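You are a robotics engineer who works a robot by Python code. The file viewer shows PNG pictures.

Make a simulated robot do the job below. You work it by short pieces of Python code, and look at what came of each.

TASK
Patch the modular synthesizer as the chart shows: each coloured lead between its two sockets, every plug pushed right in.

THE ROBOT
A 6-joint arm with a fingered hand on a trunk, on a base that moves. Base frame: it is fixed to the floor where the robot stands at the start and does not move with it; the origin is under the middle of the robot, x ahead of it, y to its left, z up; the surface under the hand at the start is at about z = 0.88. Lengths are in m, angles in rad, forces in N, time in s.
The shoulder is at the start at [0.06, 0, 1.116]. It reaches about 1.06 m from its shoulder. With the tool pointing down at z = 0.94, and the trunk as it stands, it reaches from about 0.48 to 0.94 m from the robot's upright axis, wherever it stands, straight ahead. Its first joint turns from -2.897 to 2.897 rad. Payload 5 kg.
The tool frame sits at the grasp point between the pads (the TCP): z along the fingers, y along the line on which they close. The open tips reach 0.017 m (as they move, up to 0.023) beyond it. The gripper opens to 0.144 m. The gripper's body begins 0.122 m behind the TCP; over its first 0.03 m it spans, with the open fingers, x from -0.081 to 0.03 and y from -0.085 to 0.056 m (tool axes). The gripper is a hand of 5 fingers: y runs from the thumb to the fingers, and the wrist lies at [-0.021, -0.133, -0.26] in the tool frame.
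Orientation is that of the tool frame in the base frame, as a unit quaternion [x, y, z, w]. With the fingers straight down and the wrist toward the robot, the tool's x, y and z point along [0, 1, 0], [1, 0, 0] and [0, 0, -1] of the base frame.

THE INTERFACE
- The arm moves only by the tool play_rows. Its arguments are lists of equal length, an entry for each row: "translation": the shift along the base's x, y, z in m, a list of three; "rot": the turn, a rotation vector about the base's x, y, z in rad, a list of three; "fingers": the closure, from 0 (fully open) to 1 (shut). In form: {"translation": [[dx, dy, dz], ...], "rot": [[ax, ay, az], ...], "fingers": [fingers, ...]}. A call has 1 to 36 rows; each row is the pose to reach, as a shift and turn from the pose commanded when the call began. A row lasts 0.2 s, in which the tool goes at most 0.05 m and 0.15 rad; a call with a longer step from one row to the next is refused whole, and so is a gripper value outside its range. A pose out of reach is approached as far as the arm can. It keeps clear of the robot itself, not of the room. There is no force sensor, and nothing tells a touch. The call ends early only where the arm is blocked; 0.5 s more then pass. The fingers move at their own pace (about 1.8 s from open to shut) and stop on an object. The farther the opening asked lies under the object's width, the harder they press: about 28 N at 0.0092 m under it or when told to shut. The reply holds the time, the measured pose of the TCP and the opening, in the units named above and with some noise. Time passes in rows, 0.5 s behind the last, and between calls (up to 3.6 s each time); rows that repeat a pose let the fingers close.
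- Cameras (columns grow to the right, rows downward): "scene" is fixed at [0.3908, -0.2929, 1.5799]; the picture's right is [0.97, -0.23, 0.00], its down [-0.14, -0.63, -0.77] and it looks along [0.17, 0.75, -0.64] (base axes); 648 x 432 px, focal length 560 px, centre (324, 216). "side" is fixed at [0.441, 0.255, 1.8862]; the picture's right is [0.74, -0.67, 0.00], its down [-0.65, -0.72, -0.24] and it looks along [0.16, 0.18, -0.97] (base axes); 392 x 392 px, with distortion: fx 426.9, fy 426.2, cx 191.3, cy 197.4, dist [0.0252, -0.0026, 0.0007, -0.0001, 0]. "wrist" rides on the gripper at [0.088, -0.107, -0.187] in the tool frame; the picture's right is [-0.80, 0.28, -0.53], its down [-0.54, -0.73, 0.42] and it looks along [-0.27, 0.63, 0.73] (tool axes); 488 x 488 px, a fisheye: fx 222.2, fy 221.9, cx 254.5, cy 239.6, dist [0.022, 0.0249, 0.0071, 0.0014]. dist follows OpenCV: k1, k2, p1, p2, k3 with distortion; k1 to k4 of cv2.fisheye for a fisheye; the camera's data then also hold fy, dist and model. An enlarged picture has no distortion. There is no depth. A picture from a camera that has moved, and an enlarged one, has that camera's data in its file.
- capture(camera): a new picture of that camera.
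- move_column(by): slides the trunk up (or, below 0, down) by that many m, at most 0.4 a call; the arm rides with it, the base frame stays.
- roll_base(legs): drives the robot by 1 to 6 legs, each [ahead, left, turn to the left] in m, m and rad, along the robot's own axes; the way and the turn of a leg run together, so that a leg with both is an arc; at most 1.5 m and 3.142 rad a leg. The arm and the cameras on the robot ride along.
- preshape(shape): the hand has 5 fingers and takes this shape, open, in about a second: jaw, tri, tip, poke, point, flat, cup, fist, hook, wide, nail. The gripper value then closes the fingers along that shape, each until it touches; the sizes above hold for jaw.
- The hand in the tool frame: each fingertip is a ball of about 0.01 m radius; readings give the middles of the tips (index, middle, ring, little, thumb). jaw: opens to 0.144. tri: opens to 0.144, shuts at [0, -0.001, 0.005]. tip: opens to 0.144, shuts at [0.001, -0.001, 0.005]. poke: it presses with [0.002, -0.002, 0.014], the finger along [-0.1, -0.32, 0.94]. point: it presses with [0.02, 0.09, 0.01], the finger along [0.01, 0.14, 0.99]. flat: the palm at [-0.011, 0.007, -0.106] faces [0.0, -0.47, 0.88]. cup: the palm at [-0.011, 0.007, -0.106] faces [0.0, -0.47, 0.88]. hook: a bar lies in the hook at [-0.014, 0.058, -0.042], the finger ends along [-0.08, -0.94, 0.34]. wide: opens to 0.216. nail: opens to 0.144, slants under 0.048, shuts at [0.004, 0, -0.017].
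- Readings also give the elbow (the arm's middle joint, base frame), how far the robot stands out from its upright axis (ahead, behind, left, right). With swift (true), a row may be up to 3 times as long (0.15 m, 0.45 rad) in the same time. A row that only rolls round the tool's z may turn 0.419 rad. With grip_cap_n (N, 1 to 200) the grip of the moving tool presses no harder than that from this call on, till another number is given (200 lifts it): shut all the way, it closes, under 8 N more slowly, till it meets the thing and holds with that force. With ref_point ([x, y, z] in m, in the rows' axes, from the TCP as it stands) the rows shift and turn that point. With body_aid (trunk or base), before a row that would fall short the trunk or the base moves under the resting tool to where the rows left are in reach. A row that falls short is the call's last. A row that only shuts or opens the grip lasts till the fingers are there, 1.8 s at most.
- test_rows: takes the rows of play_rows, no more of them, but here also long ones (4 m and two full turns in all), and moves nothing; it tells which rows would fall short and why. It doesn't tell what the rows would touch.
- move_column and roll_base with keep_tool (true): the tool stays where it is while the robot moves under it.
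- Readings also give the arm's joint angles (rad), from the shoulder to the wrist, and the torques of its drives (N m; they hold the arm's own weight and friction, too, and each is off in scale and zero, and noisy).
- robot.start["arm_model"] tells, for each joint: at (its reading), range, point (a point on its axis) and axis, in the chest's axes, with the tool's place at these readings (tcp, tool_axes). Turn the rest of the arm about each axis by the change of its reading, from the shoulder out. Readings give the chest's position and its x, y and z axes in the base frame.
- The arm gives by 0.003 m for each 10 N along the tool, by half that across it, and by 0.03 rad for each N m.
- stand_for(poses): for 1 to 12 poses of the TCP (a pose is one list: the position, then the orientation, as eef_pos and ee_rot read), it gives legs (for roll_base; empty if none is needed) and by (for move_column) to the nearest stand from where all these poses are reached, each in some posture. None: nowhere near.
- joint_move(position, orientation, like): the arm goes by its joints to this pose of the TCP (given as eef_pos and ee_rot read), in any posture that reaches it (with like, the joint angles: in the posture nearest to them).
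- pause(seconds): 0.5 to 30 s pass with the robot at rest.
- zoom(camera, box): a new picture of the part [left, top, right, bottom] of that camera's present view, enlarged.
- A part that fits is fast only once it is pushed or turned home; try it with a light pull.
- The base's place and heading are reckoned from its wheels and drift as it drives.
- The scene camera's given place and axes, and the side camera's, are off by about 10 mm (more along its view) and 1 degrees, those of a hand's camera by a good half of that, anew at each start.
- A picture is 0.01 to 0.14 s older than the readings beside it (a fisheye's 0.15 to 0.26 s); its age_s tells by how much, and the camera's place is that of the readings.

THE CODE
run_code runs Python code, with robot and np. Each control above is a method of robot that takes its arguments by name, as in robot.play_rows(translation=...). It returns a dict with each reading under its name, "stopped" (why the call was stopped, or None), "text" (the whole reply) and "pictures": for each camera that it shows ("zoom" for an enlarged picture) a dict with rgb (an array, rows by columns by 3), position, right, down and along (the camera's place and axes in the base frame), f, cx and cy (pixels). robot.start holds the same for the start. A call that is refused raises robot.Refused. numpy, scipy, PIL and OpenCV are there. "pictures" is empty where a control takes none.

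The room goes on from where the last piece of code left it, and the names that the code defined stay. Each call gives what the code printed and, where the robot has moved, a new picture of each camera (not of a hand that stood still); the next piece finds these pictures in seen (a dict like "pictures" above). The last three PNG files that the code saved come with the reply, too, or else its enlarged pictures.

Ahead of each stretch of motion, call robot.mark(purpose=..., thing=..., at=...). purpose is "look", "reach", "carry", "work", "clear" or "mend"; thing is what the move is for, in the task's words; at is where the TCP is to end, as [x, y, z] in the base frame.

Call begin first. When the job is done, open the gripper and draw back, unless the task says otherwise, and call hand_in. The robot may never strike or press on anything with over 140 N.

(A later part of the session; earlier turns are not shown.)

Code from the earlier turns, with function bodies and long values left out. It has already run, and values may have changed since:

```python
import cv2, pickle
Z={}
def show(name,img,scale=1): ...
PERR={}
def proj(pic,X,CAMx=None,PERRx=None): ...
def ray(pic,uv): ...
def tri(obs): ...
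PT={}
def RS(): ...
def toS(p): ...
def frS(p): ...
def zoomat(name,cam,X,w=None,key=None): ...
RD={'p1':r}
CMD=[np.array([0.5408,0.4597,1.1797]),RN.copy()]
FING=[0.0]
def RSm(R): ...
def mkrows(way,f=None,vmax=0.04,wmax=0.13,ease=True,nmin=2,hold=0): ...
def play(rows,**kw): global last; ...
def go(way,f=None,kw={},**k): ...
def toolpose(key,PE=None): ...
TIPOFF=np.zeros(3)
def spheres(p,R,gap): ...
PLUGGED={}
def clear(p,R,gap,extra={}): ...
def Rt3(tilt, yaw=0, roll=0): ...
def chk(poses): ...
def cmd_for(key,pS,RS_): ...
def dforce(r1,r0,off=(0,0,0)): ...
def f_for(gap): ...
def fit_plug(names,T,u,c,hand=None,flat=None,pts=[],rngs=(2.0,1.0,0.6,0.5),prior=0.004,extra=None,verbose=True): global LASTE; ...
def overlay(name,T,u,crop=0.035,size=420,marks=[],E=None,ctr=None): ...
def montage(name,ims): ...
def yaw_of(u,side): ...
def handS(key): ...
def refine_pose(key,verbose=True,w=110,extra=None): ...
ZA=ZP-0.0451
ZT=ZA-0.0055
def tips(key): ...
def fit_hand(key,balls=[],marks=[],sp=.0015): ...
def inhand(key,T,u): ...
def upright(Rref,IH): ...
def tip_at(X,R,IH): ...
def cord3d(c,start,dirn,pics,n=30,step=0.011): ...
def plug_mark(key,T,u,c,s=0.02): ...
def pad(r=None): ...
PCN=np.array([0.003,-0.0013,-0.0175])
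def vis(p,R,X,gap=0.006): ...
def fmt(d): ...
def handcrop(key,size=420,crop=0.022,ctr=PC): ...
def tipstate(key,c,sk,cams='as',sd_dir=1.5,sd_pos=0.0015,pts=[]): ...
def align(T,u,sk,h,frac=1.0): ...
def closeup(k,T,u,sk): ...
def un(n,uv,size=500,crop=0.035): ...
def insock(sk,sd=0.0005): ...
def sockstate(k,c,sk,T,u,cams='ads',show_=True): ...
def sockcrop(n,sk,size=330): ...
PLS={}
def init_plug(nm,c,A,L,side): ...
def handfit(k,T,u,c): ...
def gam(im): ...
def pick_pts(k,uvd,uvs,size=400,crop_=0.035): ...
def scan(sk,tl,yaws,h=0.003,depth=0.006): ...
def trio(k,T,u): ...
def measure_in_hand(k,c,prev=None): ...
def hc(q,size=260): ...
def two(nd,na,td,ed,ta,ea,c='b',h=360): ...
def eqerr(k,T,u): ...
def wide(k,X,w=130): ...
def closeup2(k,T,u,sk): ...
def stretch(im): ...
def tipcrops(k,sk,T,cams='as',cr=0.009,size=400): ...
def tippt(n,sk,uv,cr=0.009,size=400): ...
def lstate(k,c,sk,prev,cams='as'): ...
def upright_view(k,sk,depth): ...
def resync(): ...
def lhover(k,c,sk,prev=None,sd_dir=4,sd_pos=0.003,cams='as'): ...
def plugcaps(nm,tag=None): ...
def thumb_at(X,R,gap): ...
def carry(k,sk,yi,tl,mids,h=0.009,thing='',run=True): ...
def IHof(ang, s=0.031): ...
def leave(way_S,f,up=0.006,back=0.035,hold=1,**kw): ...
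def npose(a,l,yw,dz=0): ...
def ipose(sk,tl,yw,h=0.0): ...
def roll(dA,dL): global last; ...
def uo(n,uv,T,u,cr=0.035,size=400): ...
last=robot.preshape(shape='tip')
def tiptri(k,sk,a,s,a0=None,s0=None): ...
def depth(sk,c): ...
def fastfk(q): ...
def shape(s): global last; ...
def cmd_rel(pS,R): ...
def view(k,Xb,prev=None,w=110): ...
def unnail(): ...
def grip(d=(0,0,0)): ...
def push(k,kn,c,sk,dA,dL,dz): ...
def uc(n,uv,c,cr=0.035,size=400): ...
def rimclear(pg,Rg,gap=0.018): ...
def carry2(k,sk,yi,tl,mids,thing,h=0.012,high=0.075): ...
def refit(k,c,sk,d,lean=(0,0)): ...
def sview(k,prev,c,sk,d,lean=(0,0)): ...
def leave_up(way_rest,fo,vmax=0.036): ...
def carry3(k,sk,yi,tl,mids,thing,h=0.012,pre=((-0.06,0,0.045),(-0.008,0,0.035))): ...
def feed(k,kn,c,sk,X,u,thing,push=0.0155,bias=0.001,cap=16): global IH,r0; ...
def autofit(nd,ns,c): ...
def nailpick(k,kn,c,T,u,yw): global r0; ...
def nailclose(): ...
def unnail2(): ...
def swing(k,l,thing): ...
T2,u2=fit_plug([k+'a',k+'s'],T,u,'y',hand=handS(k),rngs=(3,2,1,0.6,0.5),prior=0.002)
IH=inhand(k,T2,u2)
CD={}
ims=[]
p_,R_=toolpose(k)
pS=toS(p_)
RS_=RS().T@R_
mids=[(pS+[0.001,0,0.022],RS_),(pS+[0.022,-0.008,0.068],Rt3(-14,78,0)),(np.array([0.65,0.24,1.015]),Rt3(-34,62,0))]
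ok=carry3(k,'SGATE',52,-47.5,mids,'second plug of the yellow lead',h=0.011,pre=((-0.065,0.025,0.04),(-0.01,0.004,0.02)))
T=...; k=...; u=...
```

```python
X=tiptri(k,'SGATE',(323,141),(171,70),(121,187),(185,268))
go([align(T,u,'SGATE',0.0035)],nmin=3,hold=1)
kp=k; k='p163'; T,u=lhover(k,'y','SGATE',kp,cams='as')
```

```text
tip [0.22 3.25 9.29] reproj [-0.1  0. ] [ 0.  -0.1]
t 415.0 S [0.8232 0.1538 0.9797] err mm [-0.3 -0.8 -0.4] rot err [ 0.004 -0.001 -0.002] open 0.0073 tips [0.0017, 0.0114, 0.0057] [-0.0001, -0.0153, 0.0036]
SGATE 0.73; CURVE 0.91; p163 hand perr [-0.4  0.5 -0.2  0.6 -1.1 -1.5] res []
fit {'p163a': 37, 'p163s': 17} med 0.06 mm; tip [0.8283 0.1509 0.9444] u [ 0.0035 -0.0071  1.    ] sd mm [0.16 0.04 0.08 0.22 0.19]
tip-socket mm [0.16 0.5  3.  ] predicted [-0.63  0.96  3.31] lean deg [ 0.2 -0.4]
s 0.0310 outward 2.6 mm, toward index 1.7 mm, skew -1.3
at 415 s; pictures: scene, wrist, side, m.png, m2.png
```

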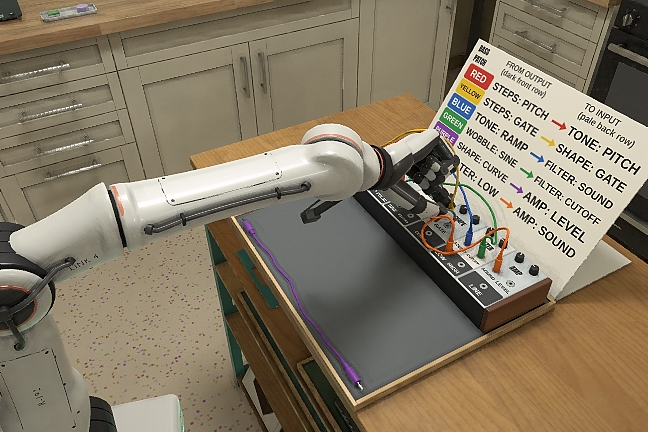

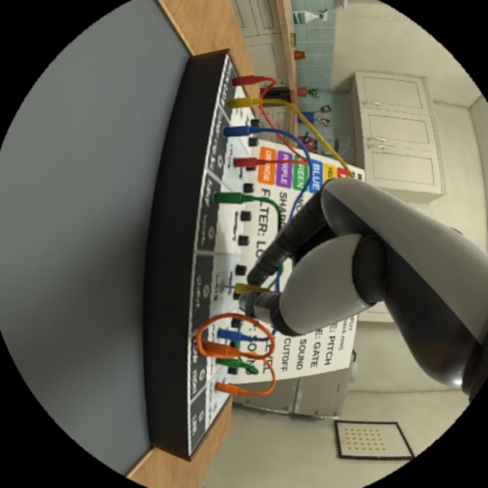

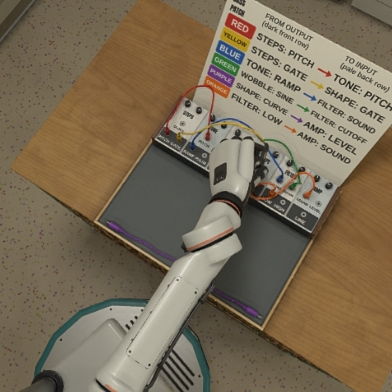

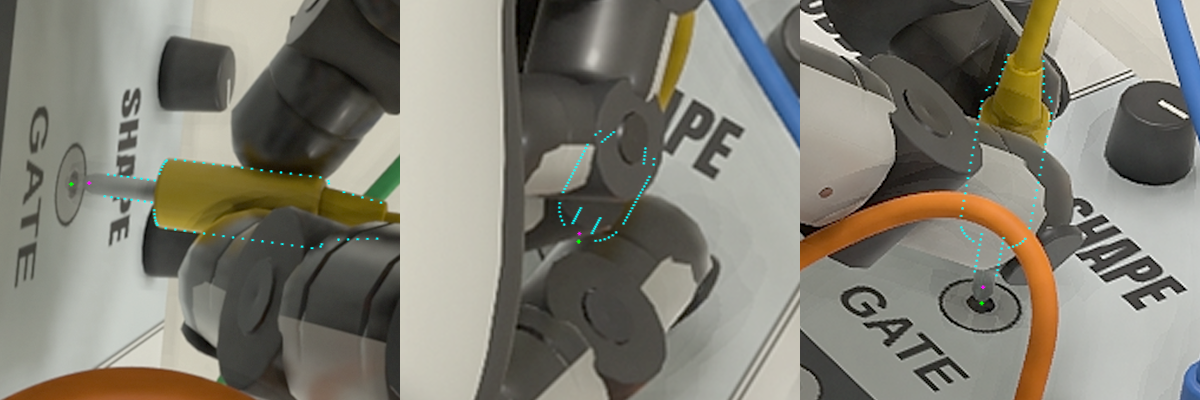

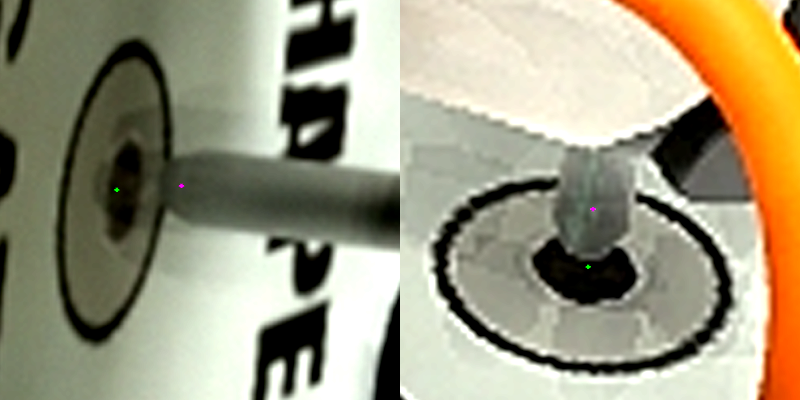

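```python
X=tiptri(k,'SGATE',(158,183),(187,244),(118,190),(185,268))
k,T,u=feed(k,'p164','y','SGATE',X,u,'second plug of the yellow lead into SHAPE GATE'); print(k,pad())
```

```text
tip [0.13 0.32 1.55] reproj [-1.4  0.8] [ 0.1 -1.1]
t 416.3 S [0.8228 0.1541 0.9727] err mm [-0.6 -0.2  1.7] rot err [ 0.003 -0.003 -0.002] open 0.0076 tips [0.0017, 0.0114, 0.0057] [-0.001, -0.0155, 0.0038]
[ 1.7528 -0.0047  3.591 ]
CURVE 0.88; SQUARE 0.88; p164 hand perr [ 0.3  0.7 -0.5  2.4  0.9 -0.4] res []
fit {'p164a': 35, 'p164d': 0, 'p164s': 20} med 0.07 mm; tip [0.828  0.1503 0.9382] u [-0.0094  0.0005  1.    ] sd mm [0.13 0.05 0.07 0.13 0.13]
tip-socket [-0.1 -0.1 -3.2] lean [-0.5  0. ]
s 0.0305 outward 1.7 mm, toward index 1.5 mm, skew -2.3
t 417.7 S [0.8211 0.153  0.9638] err mm [-2.  -0.4  8.3] rot err [ 0.001 -0.01  -0.004] open 0.0041 tips [0.0017, 0.0114, 0.0057] [-0.0016, -0.0123, 0.0044]
[ 4.9127  1.4564 10.2707]
CURVE 0.88; SQUARE 0.86; p164b hand perr [ 1.3  1.7 -0.1  4.6  0.7 -0.2] res []
fit {'p164ba': 29, 'p164bs': 21, 'p164bd': 0} med 0.08 mm; tip [0.828  0.1502 0.9284] u [0.0158 0.0098 0.9998] sd mm [0.13 0.06 0.07 0.12 0.16]
tip-socket [ -0.1  -0.2 -13. ] lean [0.9 0.6]
s 0.0289 outward 2.2 mm, toward index 0.6 mm, skew -1.9
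p164b 0.0237
at 418 s; pictures: scene, wrist, side, m.png, m2.png
```

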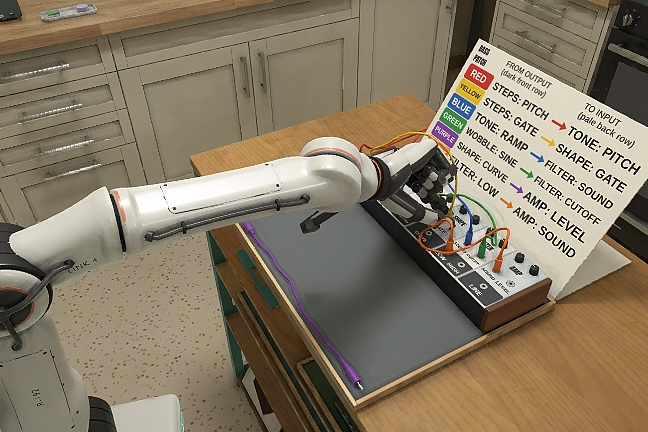

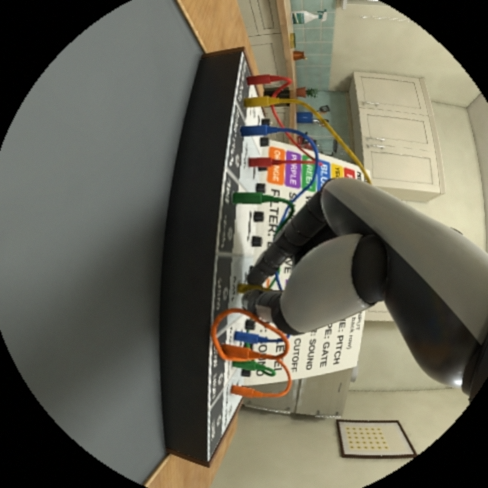

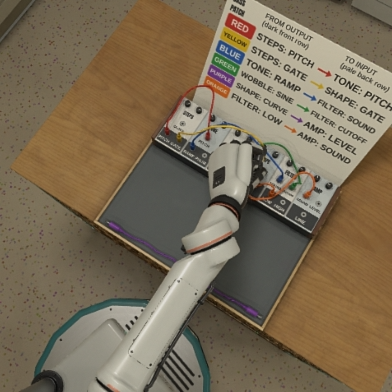

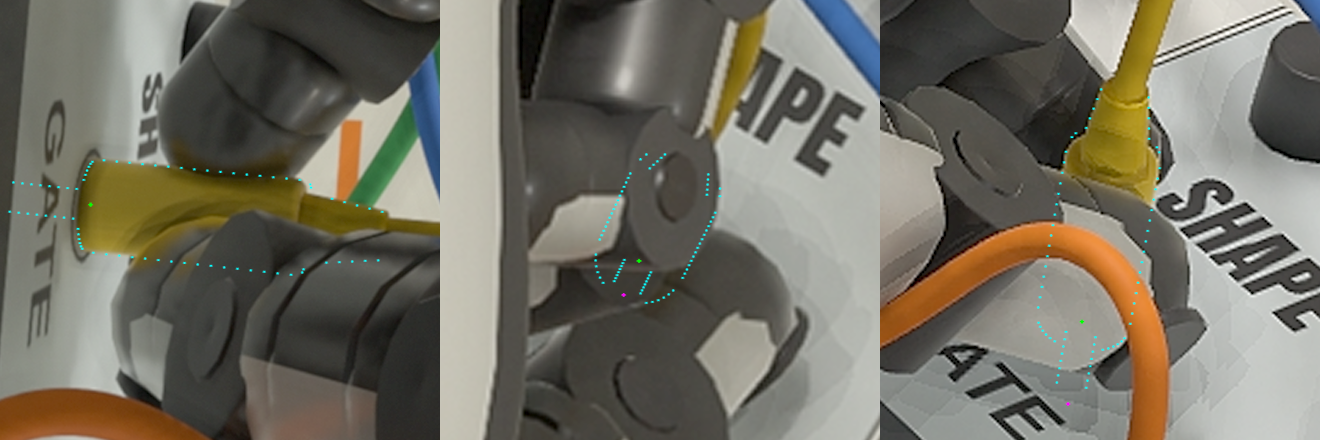

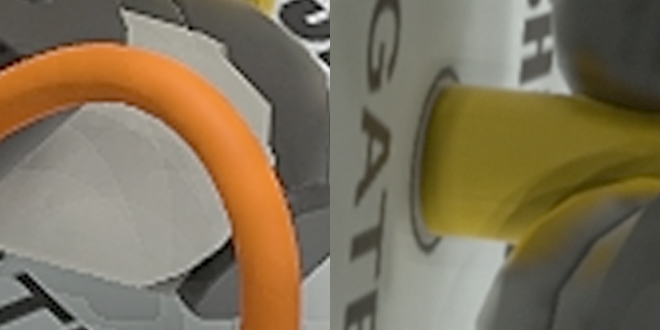

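```python
PLUGGED['SGATE']='y'
fo=f_for(0.018)
way=[(np.array([0.745,0.195,1.02]),Rt3(-42,48,0)),(np.array([0.635,0.265,0.995]),Rt3(-15,20,0))]
chk(way)
for p_,R_ in way: print(fmt({a:b for a,b in clear(p_,R_,0.018).items() if b[0]<30}))
print(fmt({a:b for a,b in clear(*way[-1],0.144).items() if b[0]<60}))
rows=leave(way,fo,up=0.008,hold=0); r=robot.test_rows(**rows); print(r['text'].split('\n')[0]); print(np.round(rows['translation'][:4],4))
if r['text'].startswith('every row'):
    robot.mark(purpose='clear',thing='second plug of the yellow lead',at=[float(x) for x in frS(way[-1][0])]); play(rows,grip_cap_n=5)
    ims=[depth('SGATE','y'),depth('GATEo','y')]
    T,u=PLS['pL']; zoomat('e_s','scene',T+u*0.026); zoomat('e_d','side',T+u*0.026,w=66)
    montage('m',[gam(overlay(n,T,u,size=300)) for n in ('e_s','e_d')]+[gam(x) for x in ims])
```

```text
[0.745 0.195 1.02 ] [-0.39 -0.16  1.62 -0.24  0.87 -1.2 ] err 0.0 sv 0.054
[0.635 0.265 0.995] [-0.58 -0.23  1.62 -0.57  1.29 -0.45] err 0.0 sv 0.084



every row is in reach
[[ 0.      0.      0.0064]
 [-0.0064  0.0021  0.0137]
 [-0.0362  0.0101  0.0398]
 [-0.0692  0.016   0.0561]]
t 420.3 S [0.6343 0.2638 0.9958] err mm [-0.7 -1.2  0.8] rot err [-0.002  0.001 -0.007] open 0.018 tips [0.001, 0.0191, 0.0061] [0.0001, -0.0207, 0.004]
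SGATE [  0.56   0.6  -13.63] [-1.9 -0.9]
GATEo [  0.06   0.3  -12.92] [-1.2 -1.4]
at 420 s; pictures: scene, wrist, side, m.png
```

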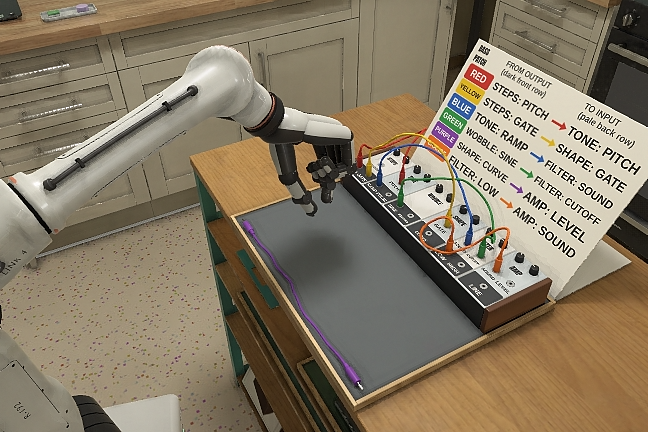

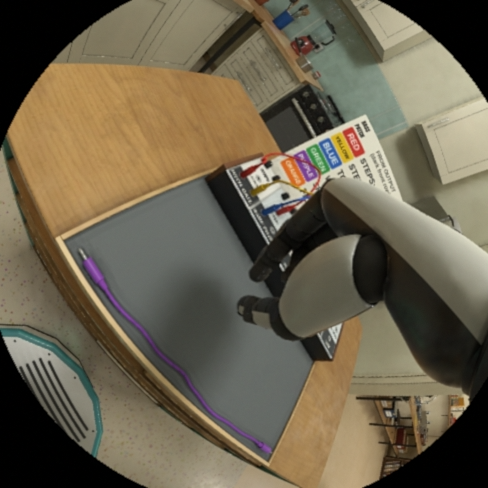

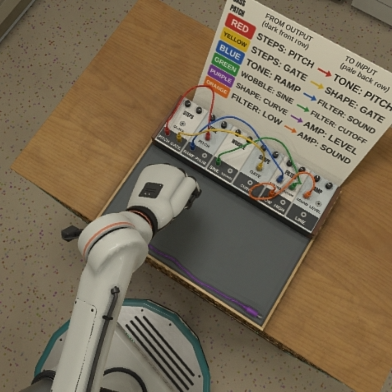

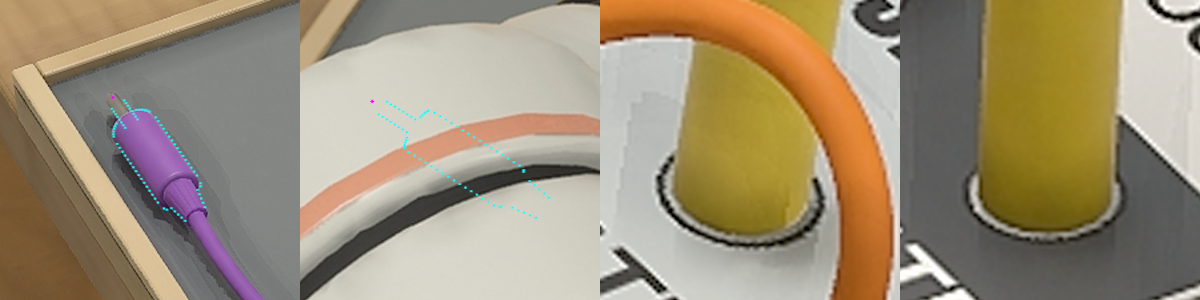

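```python
for kk in list(RD.keys()):
    r_=RD[kk]
    if r_['shape']=='nail': print(kk,r_['opening'],pad(r_),r_['fingertips'][0],r_['fingertips'][4],np.round(toS(r_['eef_pos']),4),np.round([1000*(x[2]-ZT) for x in tips(kk)],1))
print(TIPOFF,PCN)
T,u=fit_plug(['e_s'],T,u,'p',flat=ZA,rngs=(2,1,0.6,0.5)); print(toS(T+u*0.027),yaw_of(u,'L'))
marks=[(frS([a,l,z]),(0,255,0)) for l in (0.34,0.36,0.38,0.40) for a,z in ((0.524,0.894),(0.530,0.894))]
show('m',gam(overlay('e_s',T,u,size=600,marks=marks)))
```

```text
p9 0.0215 0.0409 [0.0034, 0.0191, -0.0171] [0.0025, -0.0218, -0.0178] [0.6915 0.3544 0.98  ] [105.  105.5]
p48 0.0275 0.0482 [0.0026, 0.0232, -0.0148] [0.0029, -0.025, -0.0178] [0.6826 0.1275 0.9037] [25.7 28.7]
p49 0.0168 0.0393 [0.0038, 0.0188, -0.016] [0.0027, -0.0205, -0.0182] [0.682  0.1281 0.8862] [10.2 12.4]
p50 0.0056 0.0264 [0.0041, 0.0115, -0.0158] [0.003, -0.0149, -0.0169] [0.6824 0.1296 0.8854] [10.  11.1]
p51 0.0052 0.0261 [0.0041, 0.0115, -0.0158] [0.0033, -0.0146, -0.0176] [0.6835 0.1278 0.8998] [22.  23.7]
p52 0.0051 0.0261 [0.0041, 0.0115, -0.0158] [0.0033, -0.0146, -0.0176] [0.6475 0.1502 0.8906] [17.1 18.9]
p53 0.0188 0.0402 [0.0036, 0.02, -0.0167] [0.0025, -0.0202, -0.0176] [0.6471 0.1509 0.8895] [14.7 15.7]
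p54 0.0189 0.0402 [0.0036, 0.02, -0.0167] [0.0025, -0.0202, -0.0176] [0.6485 0.1548 0.949 ] [71.9 72. ]
p111 0.0197 0.0407 [0.0036, 0.0189, -0.0162] [0.0033, -0.0218, -0.0184] [0.6068 0.048  0.9049] [28.8 30.9]
p112 0.0192 0.0424 [0.0043, 0.0207, -0.0156] [0.0033, -0.0217, -0.0177] [0.6013 0.0537 0.8863] [ 9.1 11. ]
p113 0.0023 0.0263 [0.0055, 0.0104, -0.0145] [0.0026, -0.0159, -0.0183] [0.6013 0.0526 0.9002] [22.9 26.6]
p114 0.0023 0.025 [0.0044, 0.0091, -0.0151] [0.0026, -0.0159, -0.0183] [0.5072 0.2367 0.887 ] [10.4 13.8]
p115 0.0351 0.06 [0.0024, 0.0281, -0.0162] [0.0023, -0.0319, -0.0166] [0.5093 0.2357 0.9281] [53.9 54.7]
p125 0.0206 0.0428 [0.0051, 0.0206, -0.0153] [0.0031, -0.0222, -0.0171] [0.6673 0.3798 0.9069] [28.1 29.9]
p126 0.0051 0.0255 [0.0049, 0.0121, -0.0159] [0.0032, -0.0134, -0.0177] [0.6646 0.4284 0.8873] [10.7 12.5]
p134 0.0213 0.0412 [0.004, 0.0186, -0.016] [0.003, -0.0226, -0.0175] [0.6883 0.0502 0.9047] [28.1 29.8]
p135 0.018 0.0389 [0.004, 0.0186, -0.016] [0.0031, -0.0203, -0.0183] [0.6846 0.0487 0.8866] [14.9 15.9]
p136 0.0074 0.0249 [0.005, 0.0122, -0.0166] [0.0029, -0.0127, -0.0197] [0.6848 0.0498 0.8855] [10.  12.8]
p137 0.0071 0.0252 [0.005, 0.0122, -0.0166] [0.0043, -0.013, -0.0188] [0.5033 0.098  0.8881] [11.9 14. ]
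p156 0.0204 0.0414 [0.0041, 0.0199, -0.0157] [0.0028, -0.0215, -0.018] [0.6138 0.1122 0.9044] [28.1 30.3]
p157 0.0178 0.0394 [0.003, 0.0188, -0.0155] [0.0028, -0.0206, -0.0173] [0.6109 0.1125 0.8866] [ 9.6 11.1]
p158 0.0054 0.0257 [0.0043, 0.0121, -0.0163] [0.004, -0.0136, -0.0183] [0.5    0.3183 0.8848] [10.  12.1]
[-0.0001  0.      0.0011] [ 0.003  -0.0013 -0.0175]
fit {'e_s': 58} med 0.11 mm; tip [0.5405 0.3926 0.8948] u [ 0.0055 -0.9993  0.0379] sd mm [0.04 0.29 0.22 0.12 0.11]
[0.5406 0.3657 0.8958] 0.3157031166141758
at 420 s; pictures: m.png
```

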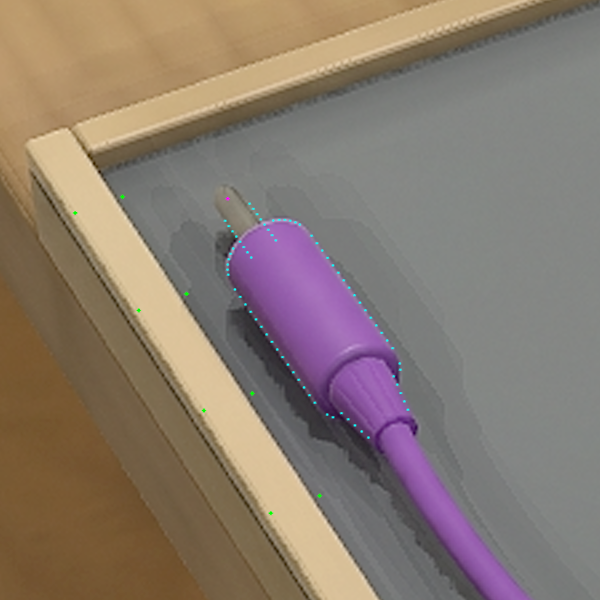

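```python
PLS['pL']=(T,u); X=toS(T+u*0.027)
ph,Rh=npose(X[0]+0.001,X[1],0.3,0.02)
way=[((toS(CMD[0])+ph)/2+[-0.008,0.008,0.012],Rt3(-5,7,0)),(ph+[0,0,0.012],Rh),(ph,Rh)]; chk(way)
robot.mark(purpose='reach',thing='first plug of the purple lead',at=[float(x) for x in frS(ph-[0,0,0.02])])
shape('nail')
rows=mkrows([cmd_rel(*w_) for w_ in way],f=f_for(0.0185),vmax=0.026,hold=1); print(len(rows['rot'])); r=robot.test_rows(**rows); print(r['text'].split('\n')[0])
if r['text'].startswith('every row'):
    play(rows); k='p165'; PERR[k]=np.zeros(6); view(k,T+u*0.026); refine_pose(k); mk_=plug_mark(k,T,u,'p'); fit_hand(k,[],[mk_]); print([toS(x) for x in tips(k)],pad()); trio(k,T,u)
```

```text
[0.581 0.322 0.962] [-0.75 -0.32  1.77 -0.68  1.31  0.01] err 0.0001 sv 0.108
[0.543 0.363 0.916] [-0.9  -0.38  1.94 -0.76  1.27  0.37] err 0.0 sv 0.104
[0.543 0.363 0.904] [-0.9  -0.39  1.97 -0.76  1.24  0.4 ] err 0.0 sv 0.102
10
every row is in reach
t 423.9 S [0.5412 0.3615 0.9046] err mm [-2.3 -2.6  1.2] rot err [-0.001  0.003 -0.003] open 0.0208 tips [0.0032, 0.0191, -0.0161] [0.0035, -0.0232, -0.0192]
no sockets
p165 hand perr [-0.   0.2 -0.1  0.1  0.   0.1] res [-0. -0.]
[array([0.5613, 0.3665, 0.919 ]), array([0.519 , 0.3664, 0.9222])] 0.0423
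at 424 s; pictures: scene, wrist, side, m.png
```

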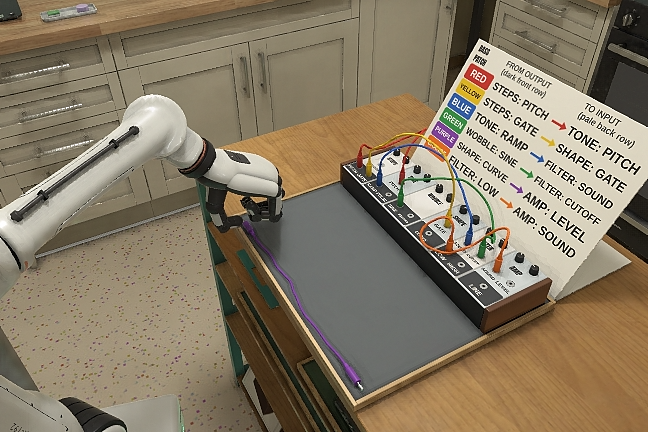

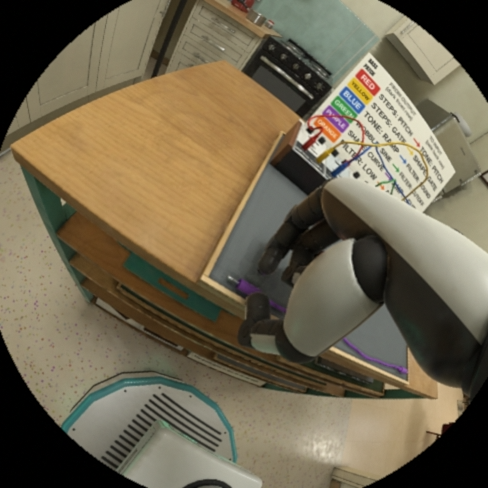

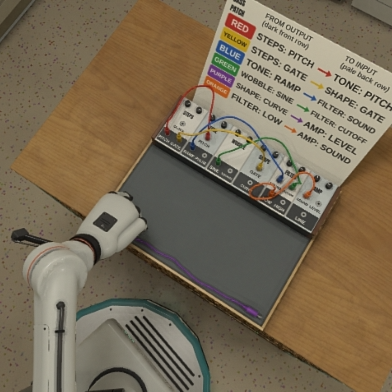

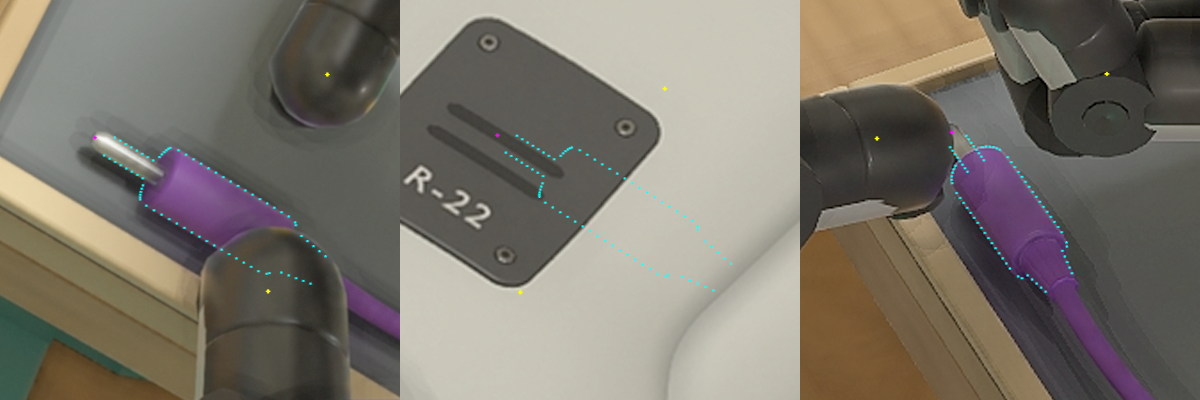

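```python
X=toS(T+u*0.027); pn,Rn=npose(X[0]+0.0012,X[1],0.3,0.0002); r0=last
go([cmd_for(k,pn+[0,0,0.009],Rn),cmd_for(k,pn,Rn)],nmin=5,hold=1); print(dforce(last,r0,PCN)[0])
kp=k; k='p166'; view(k,T+u*0.026,prev=kp); mk_=plug_mark(k,T,u,'p'); fit_hand(k,[],[mk_]); print([toS(x) for x in tips(k)],'heights',np.round([1000*(x[2]-ZT) for x in tips(k)],1)); trio(k,T,u)
```

```text
t 425.2 S [0.5419 0.3631 0.8884] err mm [-2.6 -0.4  4.6] rot err [-0.     0.005 -0.   ] open 0.0193 tips [0.0045, 0.0202, -0.016] [0.0022, -0.0197, -0.0194]
[-1.2822 -0.6505  7.7081]
p166 hand perr [ 0.4 -0.9  0.5 -0.7 -0.5 -0.3] res [0.1 0. ]
[array([0.5633, 0.3674, 0.9035]), array([0.5234, 0.3648, 0.9069])] heights [12.7 16.2]
at 425 s; pictures: scene, wrist, side, m.png
```

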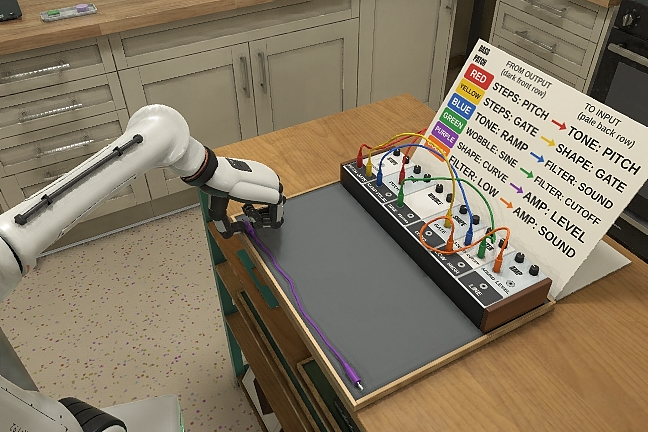

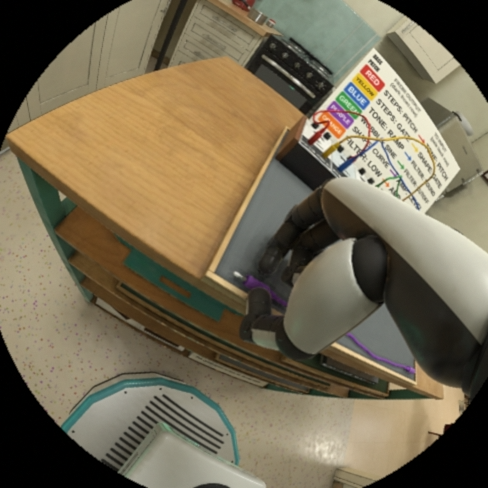

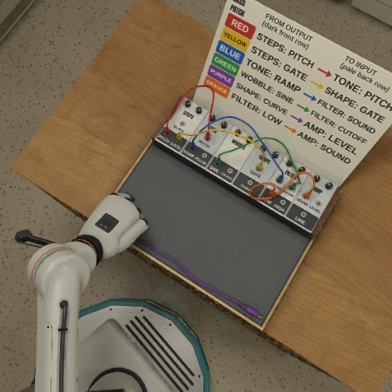

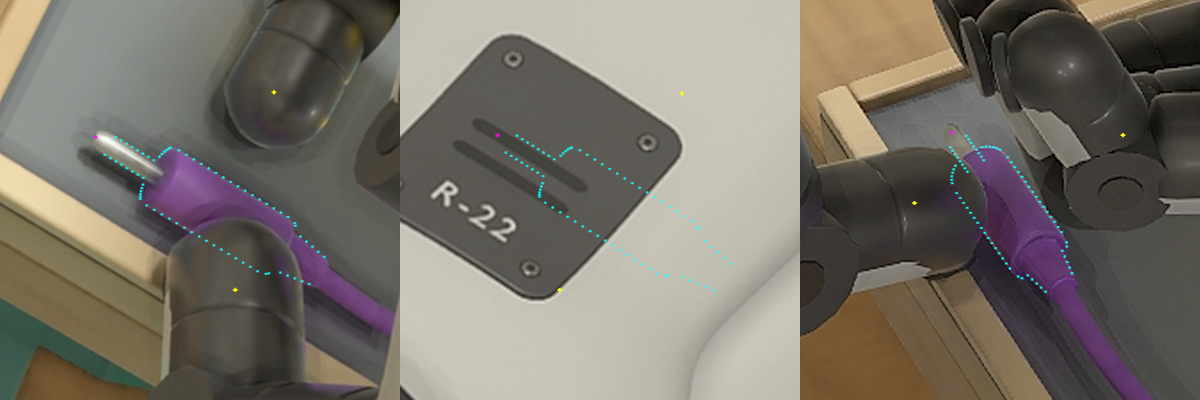

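```python
robot.mark(purpose='reach',thing='first plug of the purple lead',at=[float(x) for x in CMD[0]+frS([0.044,-0.0015,-0.0004])])
tr=[(0.004,0,0.0035),(0.012,-0.001,0.0038),(0.022,-0.0015,0.0035),(0.032,-0.0015,0.0028),(0.040,-0.0015,0.001),(0.044,-0.0015,-0.0004),(0.044,-0.0015,-0.0004)]
play(dict(translation=[frS(t).tolist() for t in tr],rot=[[0,0,0]]*len(tr),fingers=[FING[0]]*len(tr))); print(dforce(last,r0,PCN)[0])
kp=k; k='p167'; T1=T+frS([0.047,0,0]); view(k,T1+u*0.026,prev=kp)
T1,u1=fit_plug([k+'a',k+'s'],T1,u,'p',hand=handS(k),flat=ZA,rngs=(6,4,3,2,1,0.6,0.5),prior=0.008); print([toS(x) for x in tips(k)],'heights',np.round([1000*(x[2]-ZT) for x in tips(k)],1),yaw_of(u1,'L')); eqerr(k,T1,u1); trio(k,T1,u1)
```

```text
t 426.9 S [0.5872 0.3605 0.8854] err mm [-1.3 -1.5  2. ] rot err [-0.002  0.003  0.003] open 0.0189 tips [0.0047, 0.0182, -0.0166] [0.0028, -0.021, -0.0177]
[-0.5306  1.0568  2.2835]
fit {'p167a': 12, 'p167s': 28} med 0.11 mm; tip [0.5938 0.396  0.8802] u [-0.2653 -0.8624  0.4311] sd mm [0.07 0.21 0.19 0.33 0.22]
[array([0.6041, 0.3649, 0.9016]), array([0.5649, 0.3627, 0.9027])] heights [10.9 11.9] -17.102402049585454
s 0.0397 outward 5.3 mm, toward index -1.3 mm, skew -19.0
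at 427 s; pictures: scene, wrist, side, m.png
```

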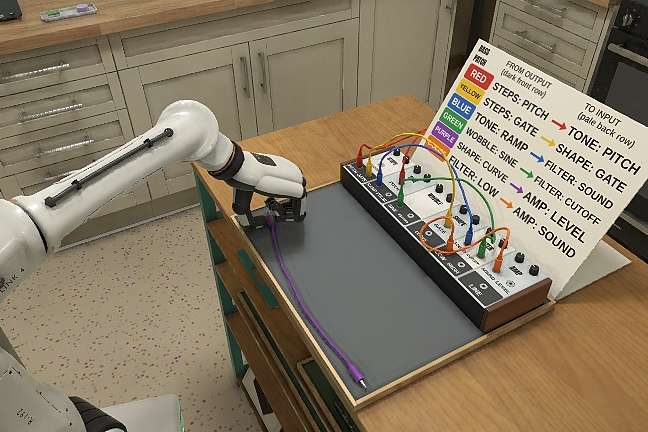

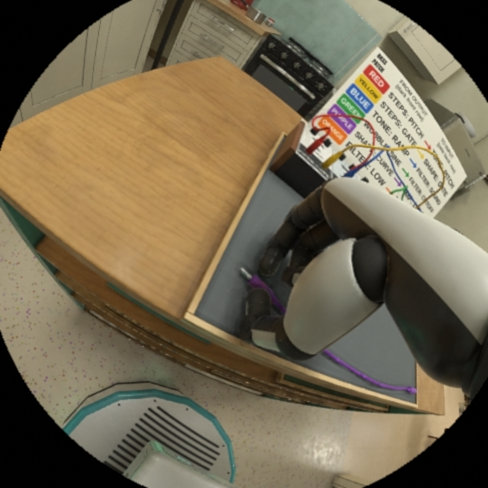

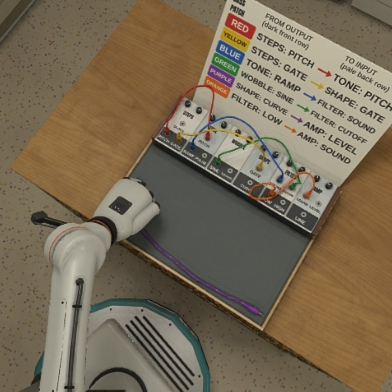

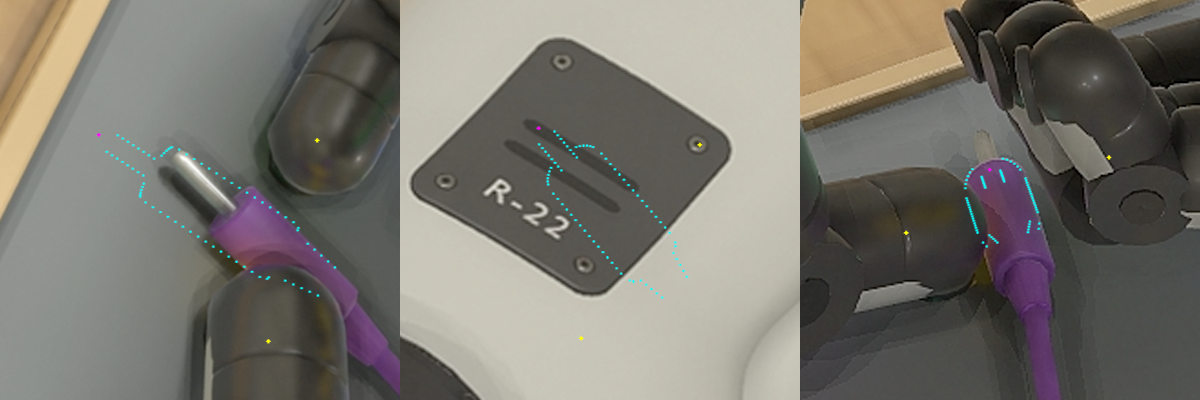

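```python
ta=tri([uo(k+'a',(178,154),T1,u1),uo(k+'s',(182,135),T1,u1)]); ea=tri([uo(k+'a',(373,353),T1,u1),uo(k+'s',(235,310),T1,u1)]); print(toS(ta),toS(ea))
T,u=fit_plug([k+'a',k+'s'],ta,ea-ta,'p',hand=handS(k),rngs=(2,1,0.6,0.5),prior=0.003); print(yaw_of(u,'L'),toS(T+u*0.027)); eqerr(k,T,u); trio(k,T,u)
```

```text
[0.5892 0.3867 0.8967] [0.5773 0.3395 0.8969]
fit {'p167a': 32, 'p167s': 39} med 0.11 mm; tip [0.5881 0.3863 0.8974] u [-0.194  -0.9788 -0.0651] sd mm [0.05 0.05 0.08 0.15 0.18]
-11.21255910677645 [0.5828 0.3598 0.8957]
s 0.0223 outward 6.2 mm, toward index -0.6 mm, skew -14.3
at 427 s; pictures: m.png
```

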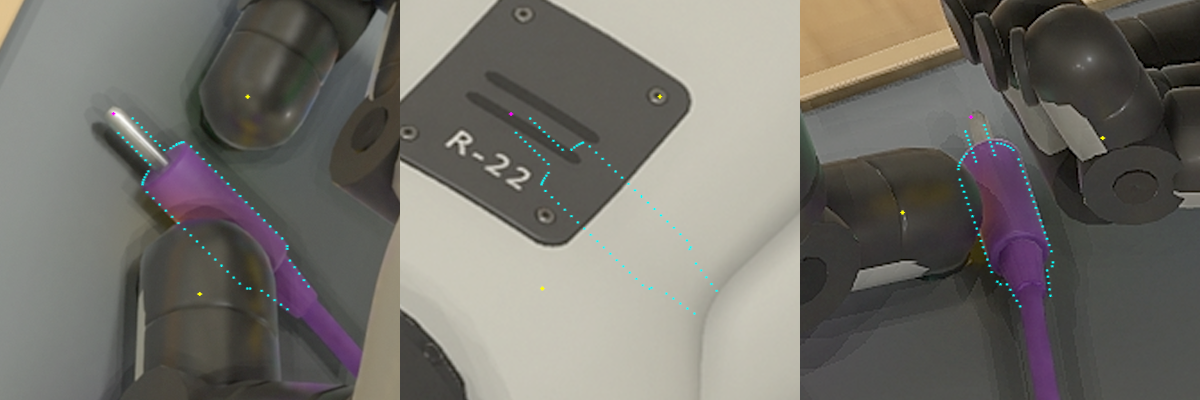

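```python
pn,Rn=npose(0.5838,0.3608,-12,-0.0006)
go([cmd_for(k,pn,Rn)],nmin=3)
ok=nailclose(); print(ok)
kp=k; k='p168'; view(k,T+u*0.026,prev=kp)
T,u=fit_plug([k+'a',k+'s'],T,u,'p',hand=handS(k),rngs=(3,2,1,0.6,0.5),prior=0.003); print(yaw_of(u,'L'),'heights',np.round([1000*(x[2]-ZT) for x in tips(k)],1)); eqerr(k,T,u); trio(k,T,u); IH=inhand(k,T,u); print(IH)
```

```text
t 428.4 S [0.5873 0.3593 0.8859] err mm [ 0.4 -0.   4.9] rot err [ 0.003 -0.003  0.001] open 0.0184 tips [0.0042, 0.0198, -0.0159] [0.0028, -0.021, -0.0177]
t 429.7 S [0.5871 0.3569 0.8842] err mm [ 0.1 -2.5  3.2] rot err [ 0.003 -0.003 -0.001] open 0.0081 tips [0.0049, 0.0112, -0.0161] [0.0023, -0.0192, -0.018]
pad 0.0304
t 430.5 S [0.5865 0.3586 0.8846] err mm [-0.4 -0.7  3.6] rot err [ 0.002 -0.001 -0.001] open 0.007 tips [0.0051, 0.0098, -0.0163] [0.0032, -0.017, -0.018]
pad 0.0268
True
fit {'p168a': 32, 'p168s': 16} med 0.09 mm; tip [0.5935 0.3851 0.8955] u [-0.2859 -0.9582  0.0067] sd mm [0.2  0.14 0.32 0.4  0.29]
-16.610194794014294 heights [ 9.8 11.5]
s 0.0245 outward 5.6 mm, toward index 2.6 mm, skew -8.6
(array([ 0.0283,  0.0007, -0.0102]), array([-0.9969, -0.0786, -0.0077]))
at 431 s; pictures: scene, wrist, side, m.png
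```

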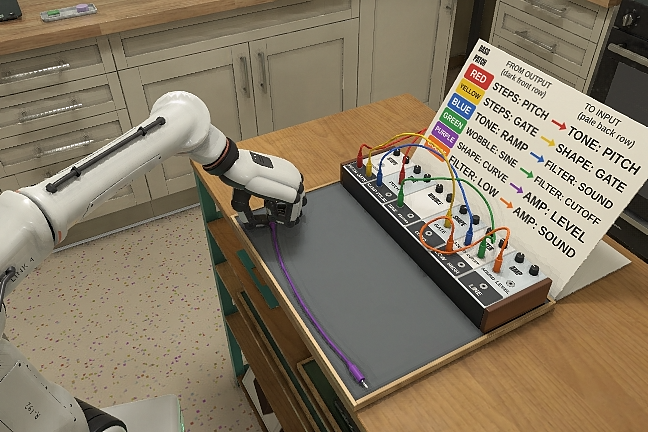

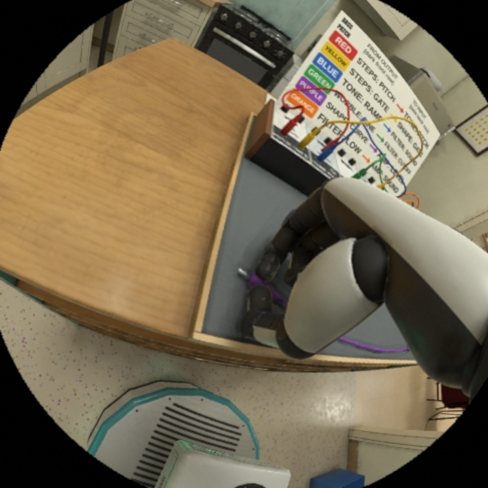

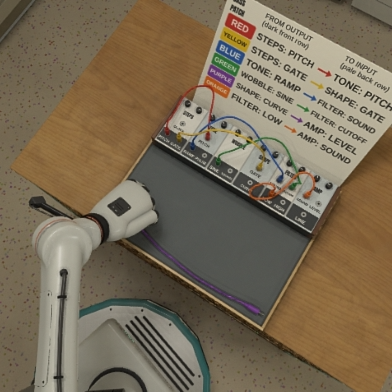

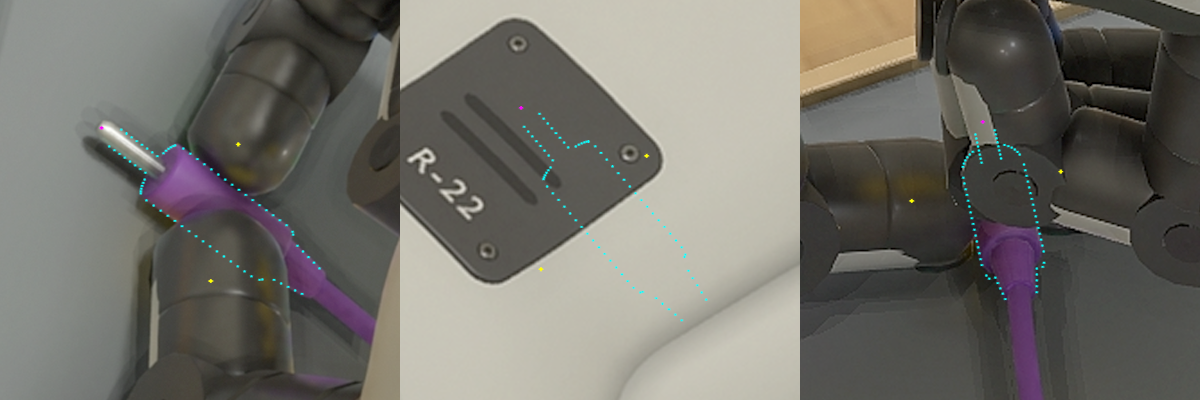

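```python
Rp=Rt3(0,-4,0); up_=Rp@IH[1]; print(up_)
tipS=np.array([0.667,0.4585,0.8978]); pp=tip_at(tipS,Rp,IH)
p_,R_=toolpose(k); pS=toS(p_); RS_=RS().T@R_
way=[(pS+[0,0,0.008],RS_),(pS+[0.006,0.004,0.02],RS_),(pp+[-0.012,-0.012,0.02],Rp),(pp+[0,0,0.008],Rp),(pp,Rp)]; chk(way)
print(fmt({a:b for a,b in clear(pp,Rp,0.018).items() if b[0]<60}))
# command offset without the contact's give
off=np.array([0,0,0.003])
w=[(cmd_for(k,*w_)[0]+off,cmd_for(k,*w_)[1]) for w_ in way]
rows=mkrows(w,vmax=0.016,hold=1); print(len(rows['rot'])); r=robot.test_rows(**rows); print(r['text'].split('\n')[0])
if r['text'].startswith('every row'):
    robot.mark(purpose='carry',thing='first plug of the purple lead',at=[float(x) for x in w[-1][0]]); play(rows); print(pad())
    kp=k; k='p169'; T1=frS(tipS); u1=frS(up_); view(k,T1+u1*0.026,prev=kp)
    T,u=fit_plug([k+'a',k+'s'],T1,u1,'p',hand=handS(k),rngs=(4,3,2,1,0.6,0.5),prior=0.004); print(yaw_of(u,'L'),'heights',np.round([1000*(x[2]-ZT) for x in tips(k)],1),[toS(T+u*s_) for s_ in (0.039,0.044,0.049)]); eqerr(k,T,u); trio(k,T,u)
```

```text
[-0.148  -0.989   0.0077]
[0.587 0.358 0.893] [-0.89 -0.25  1.88 -0.88  1.29  0.61] err 0.0 sv 0.116
[0.593 0.362 0.905] [-0.89 -0.23  1.84 -0.89  1.32  0.58] err 0.0 sv 0.117
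[0.652 0.418 0.908] [-0.88 -0.03  1.63 -0.79  1.24  0.46] err 0.0001 sv 0.108
[0.664 0.43  0.896] [-0.88  0.02  1.61 -0.79  1.22  0.49] err 0.0 sv 0.107
[0.664 0.43  0.888] [-0.88  0.01  1.63 -0.79  1.19  0.5 ] err 0.0 sv 0.107
synth:40.8(m2) tray:-3.2(i20)
11
every row is in reach
t 433.0 S [0.664  0.4307 0.8854] err mm [-0.4 -1.4 -0.9] rot err [-0.003  0.006 -0.004] open 0.0021 tips [0.0043, 0.0087, -0.0157] [0.0042, -0.0164, -0.0175]
0.0251
fit {'p169a': 17, 'p169s': 16} med 0.15 mm; tip [0.6545 0.4587 0.9037] u [ 0.1894 -0.9623 -0.1952] sd mm [0.11 0.11 0.18 0.36 0.28]
11.136918834786364 heights [ 9.8 11.7] [array([0.6619, 0.4212, 0.8961]), array([0.6629, 0.4163, 0.8951]), array([0.6638, 0.4115, 0.8941])]
s 0.0259 outward 2.9 mm, toward index -1.4 mm, skew 15.8
at 433 s; pictures: scene, wrist, side, m.png
```

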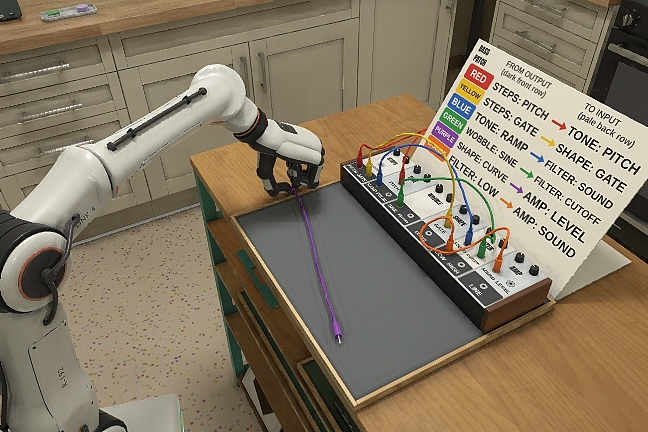

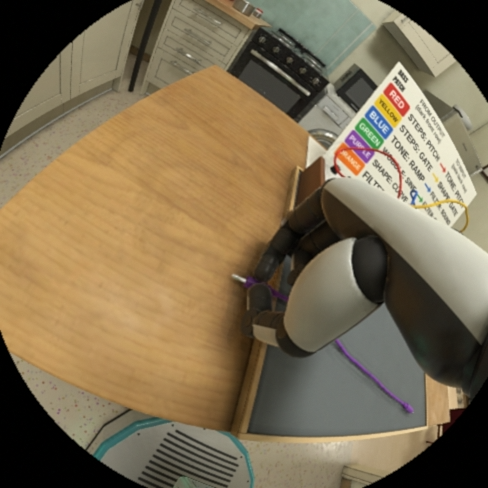

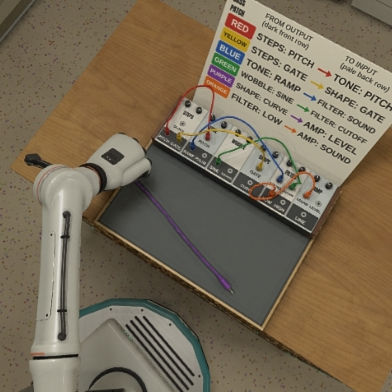

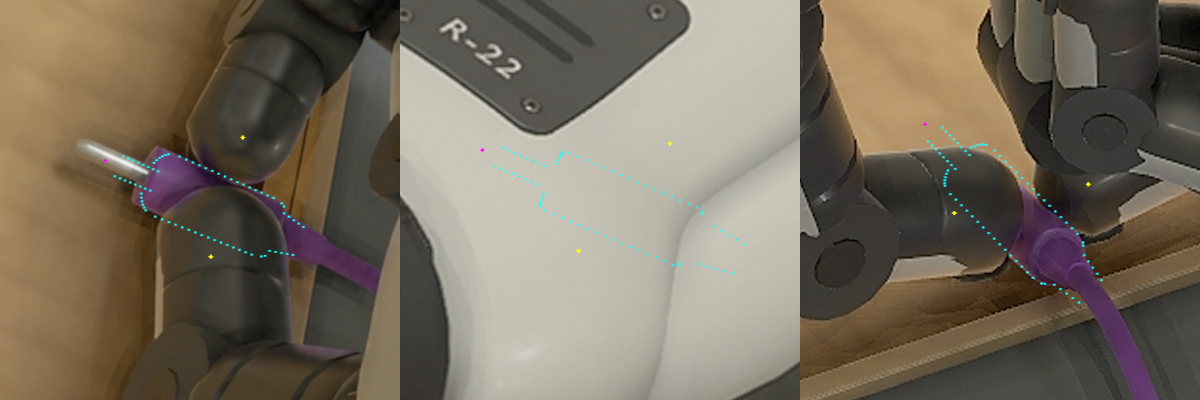

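```python
Tb,ub=T,u
ea=tri([uo(k+'a',(329,258),Tb,ub),uo(k+'s',(277,274),Tb,ub)]); ba=tri([uo(k+'a',(283,238),Tb,ub),uo(k+'s',(256,253),Tb,ub)]); print(toS(ea),toS(ba))
n_,uv=uo(k+'a',(82,147),Tb,ub); o_,d_=ray(n_,uv); ts=np.linspace(0.15,0.3,3001); Pts=o_+ts[:,None]*d_; dd=np.abs(np.linalg.norm(Pts-ea,axis=1)-0.049); 
i0=np.argmin(np.linalg.norm(Pts-ea,axis=1)); c1=Pts[np.argmin(dd[:i0])]; c2=Pts[i0+np.argmin(dd[i0:])]; print(toS(c1),toS(c2),np.linalg.norm(Pts[i0]-ea))
for c_ in (c1,c2):
    T,u=fit_plug([k+'a',k+'s'],c_,ea-c_,'p',hand=handS(k),rngs=(2,1,0.6,0.5),prior=0.003,pts=[(k+'a',uv,0.0)]); print(yaw_of(u,'L'),[toS(T+u*s_) for s_ in (0.039,0.044,0.049)]); eqerr(k,T,u)
trio(k,T,u)
```

```text
[0.6599 0.4098 0.9013] [0.6602 0.419  0.8993]
[0.6645 0.4563 0.8857] [0.6645 0.4563 0.8856] 0.04930888623901686
fit {'p169a': 16, 'p169s': 15} med 0.1 mm; tip [0.6655 0.4554 0.8842] u [-0.1259 -0.9226  0.3645] sd mm [0.27 0.   0.45 0.58 0.46]
-7.7713177023414595 [array([0.6606, 0.4194, 0.8985]), array([0.66  , 0.4148, 0.9003]), array([0.6593, 0.4102, 0.9021])]
s 0.0270 outward 7.9 mm, toward index 1.8 mm, skew -5.0
fit {'p169a': 17, 'p169s': 15} med 0.1 mm; tip [0.6655 0.4554 0.8843] u [-0.1259 -0.9226  0.3647] sd mm [0.23 0.   0.39 0.49 0.4 ]
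-7.770624436988797 [array([0.6606, 0.4194, 0.8985]), array([0.6599, 0.4148, 0.9003]), array([0.6593, 0.4101, 0.9021])]
s 0.0269 outward 7.8 mm, toward index 1.8 mm, skew -5.0
at 433 s; pictures: m.png
```

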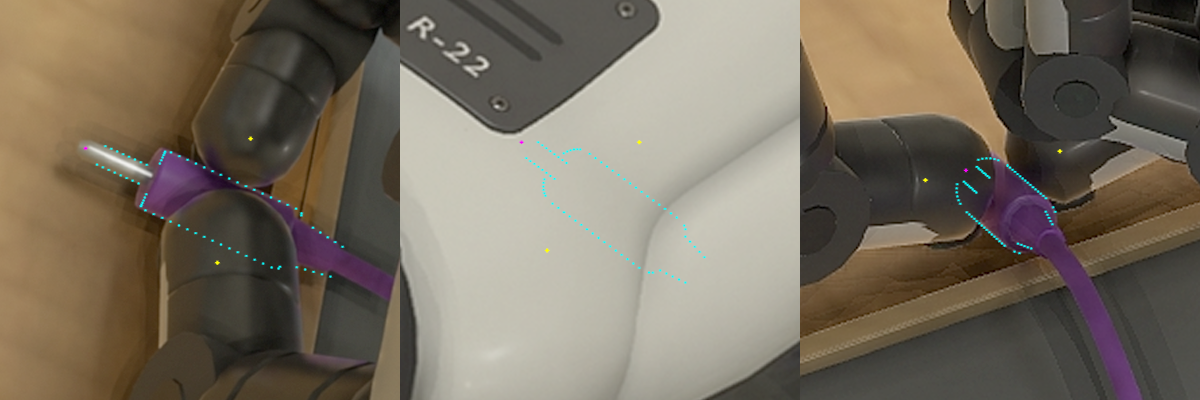

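```python
robot.mark(purpose='clear',thing='first plug of the purple lead',at=[float(x) for x in CMD[0]+frS([-0.012,0,0.05])])
fo=f_for(0.021)
tr=[(0,0,-0.0018),(0,0,-0.0018),(0,0,-0.001),(0,0,0.008),(-0.004,0,0.028),(-0.012,0,0.05)]
play(dict(translation=[frS(t).tolist() for t in tr],rot=[[0,0,0]]*6,fingers=[1.0,f_for(0.016),fo,fo,f_for(0.035),f_for(0.05)]))
robot.mark(purpose='reach',thing='first plug of the purple lead',at=[float(x) for x in frS([0.662,0.43,0.895])])
shape('tip')
k='p170'; PERR[k]=np.zeros(6); view(k,T+u*0.026)
T1,u1=fit_plug([k+'a',k+'s',k+'d'],T-[0,0,0.003],u,'p',hand=handS(k),rngs=(4,3,2,1,0.6,0.5),prior=0.004); print(yaw_of(u1,'L'),np.degrees(np.arcsin(u1[2])),[toS(T1+u1*s_) for s_ in (0.031,0.039,0.044,0.049)]); trio(k,T1,u1)
```

```text
t 435.7 S [0.6526 0.431  0.9363] err mm [ 0.3 -1.1 -0. ] rot err [-0.003  0.003 -0.005] open 0.0442 tips [0.0023, 0.0346, -0.0165] [0.002, -0.0355, -0.0174]
fit {'p170a': 58, 'p170s': 21, 'p170d': 0} med 0.14 mm; tip [0.6635 0.4608 0.8875] u [-0.0227 -0.9977  0.0635] sd mm [0.14 0.09 0.25 0.59 0.53]
-1.3007441486183682 3.639502567801951 [array([0.6628, 0.4299, 0.8895]), array([0.6626, 0.4219, 0.89  ]), array([0.6625, 0.4169, 0.8903]), array([0.6624, 0.4119, 0.8907])]
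at 438 s; pictures: scene, wrist, side, m.png
```

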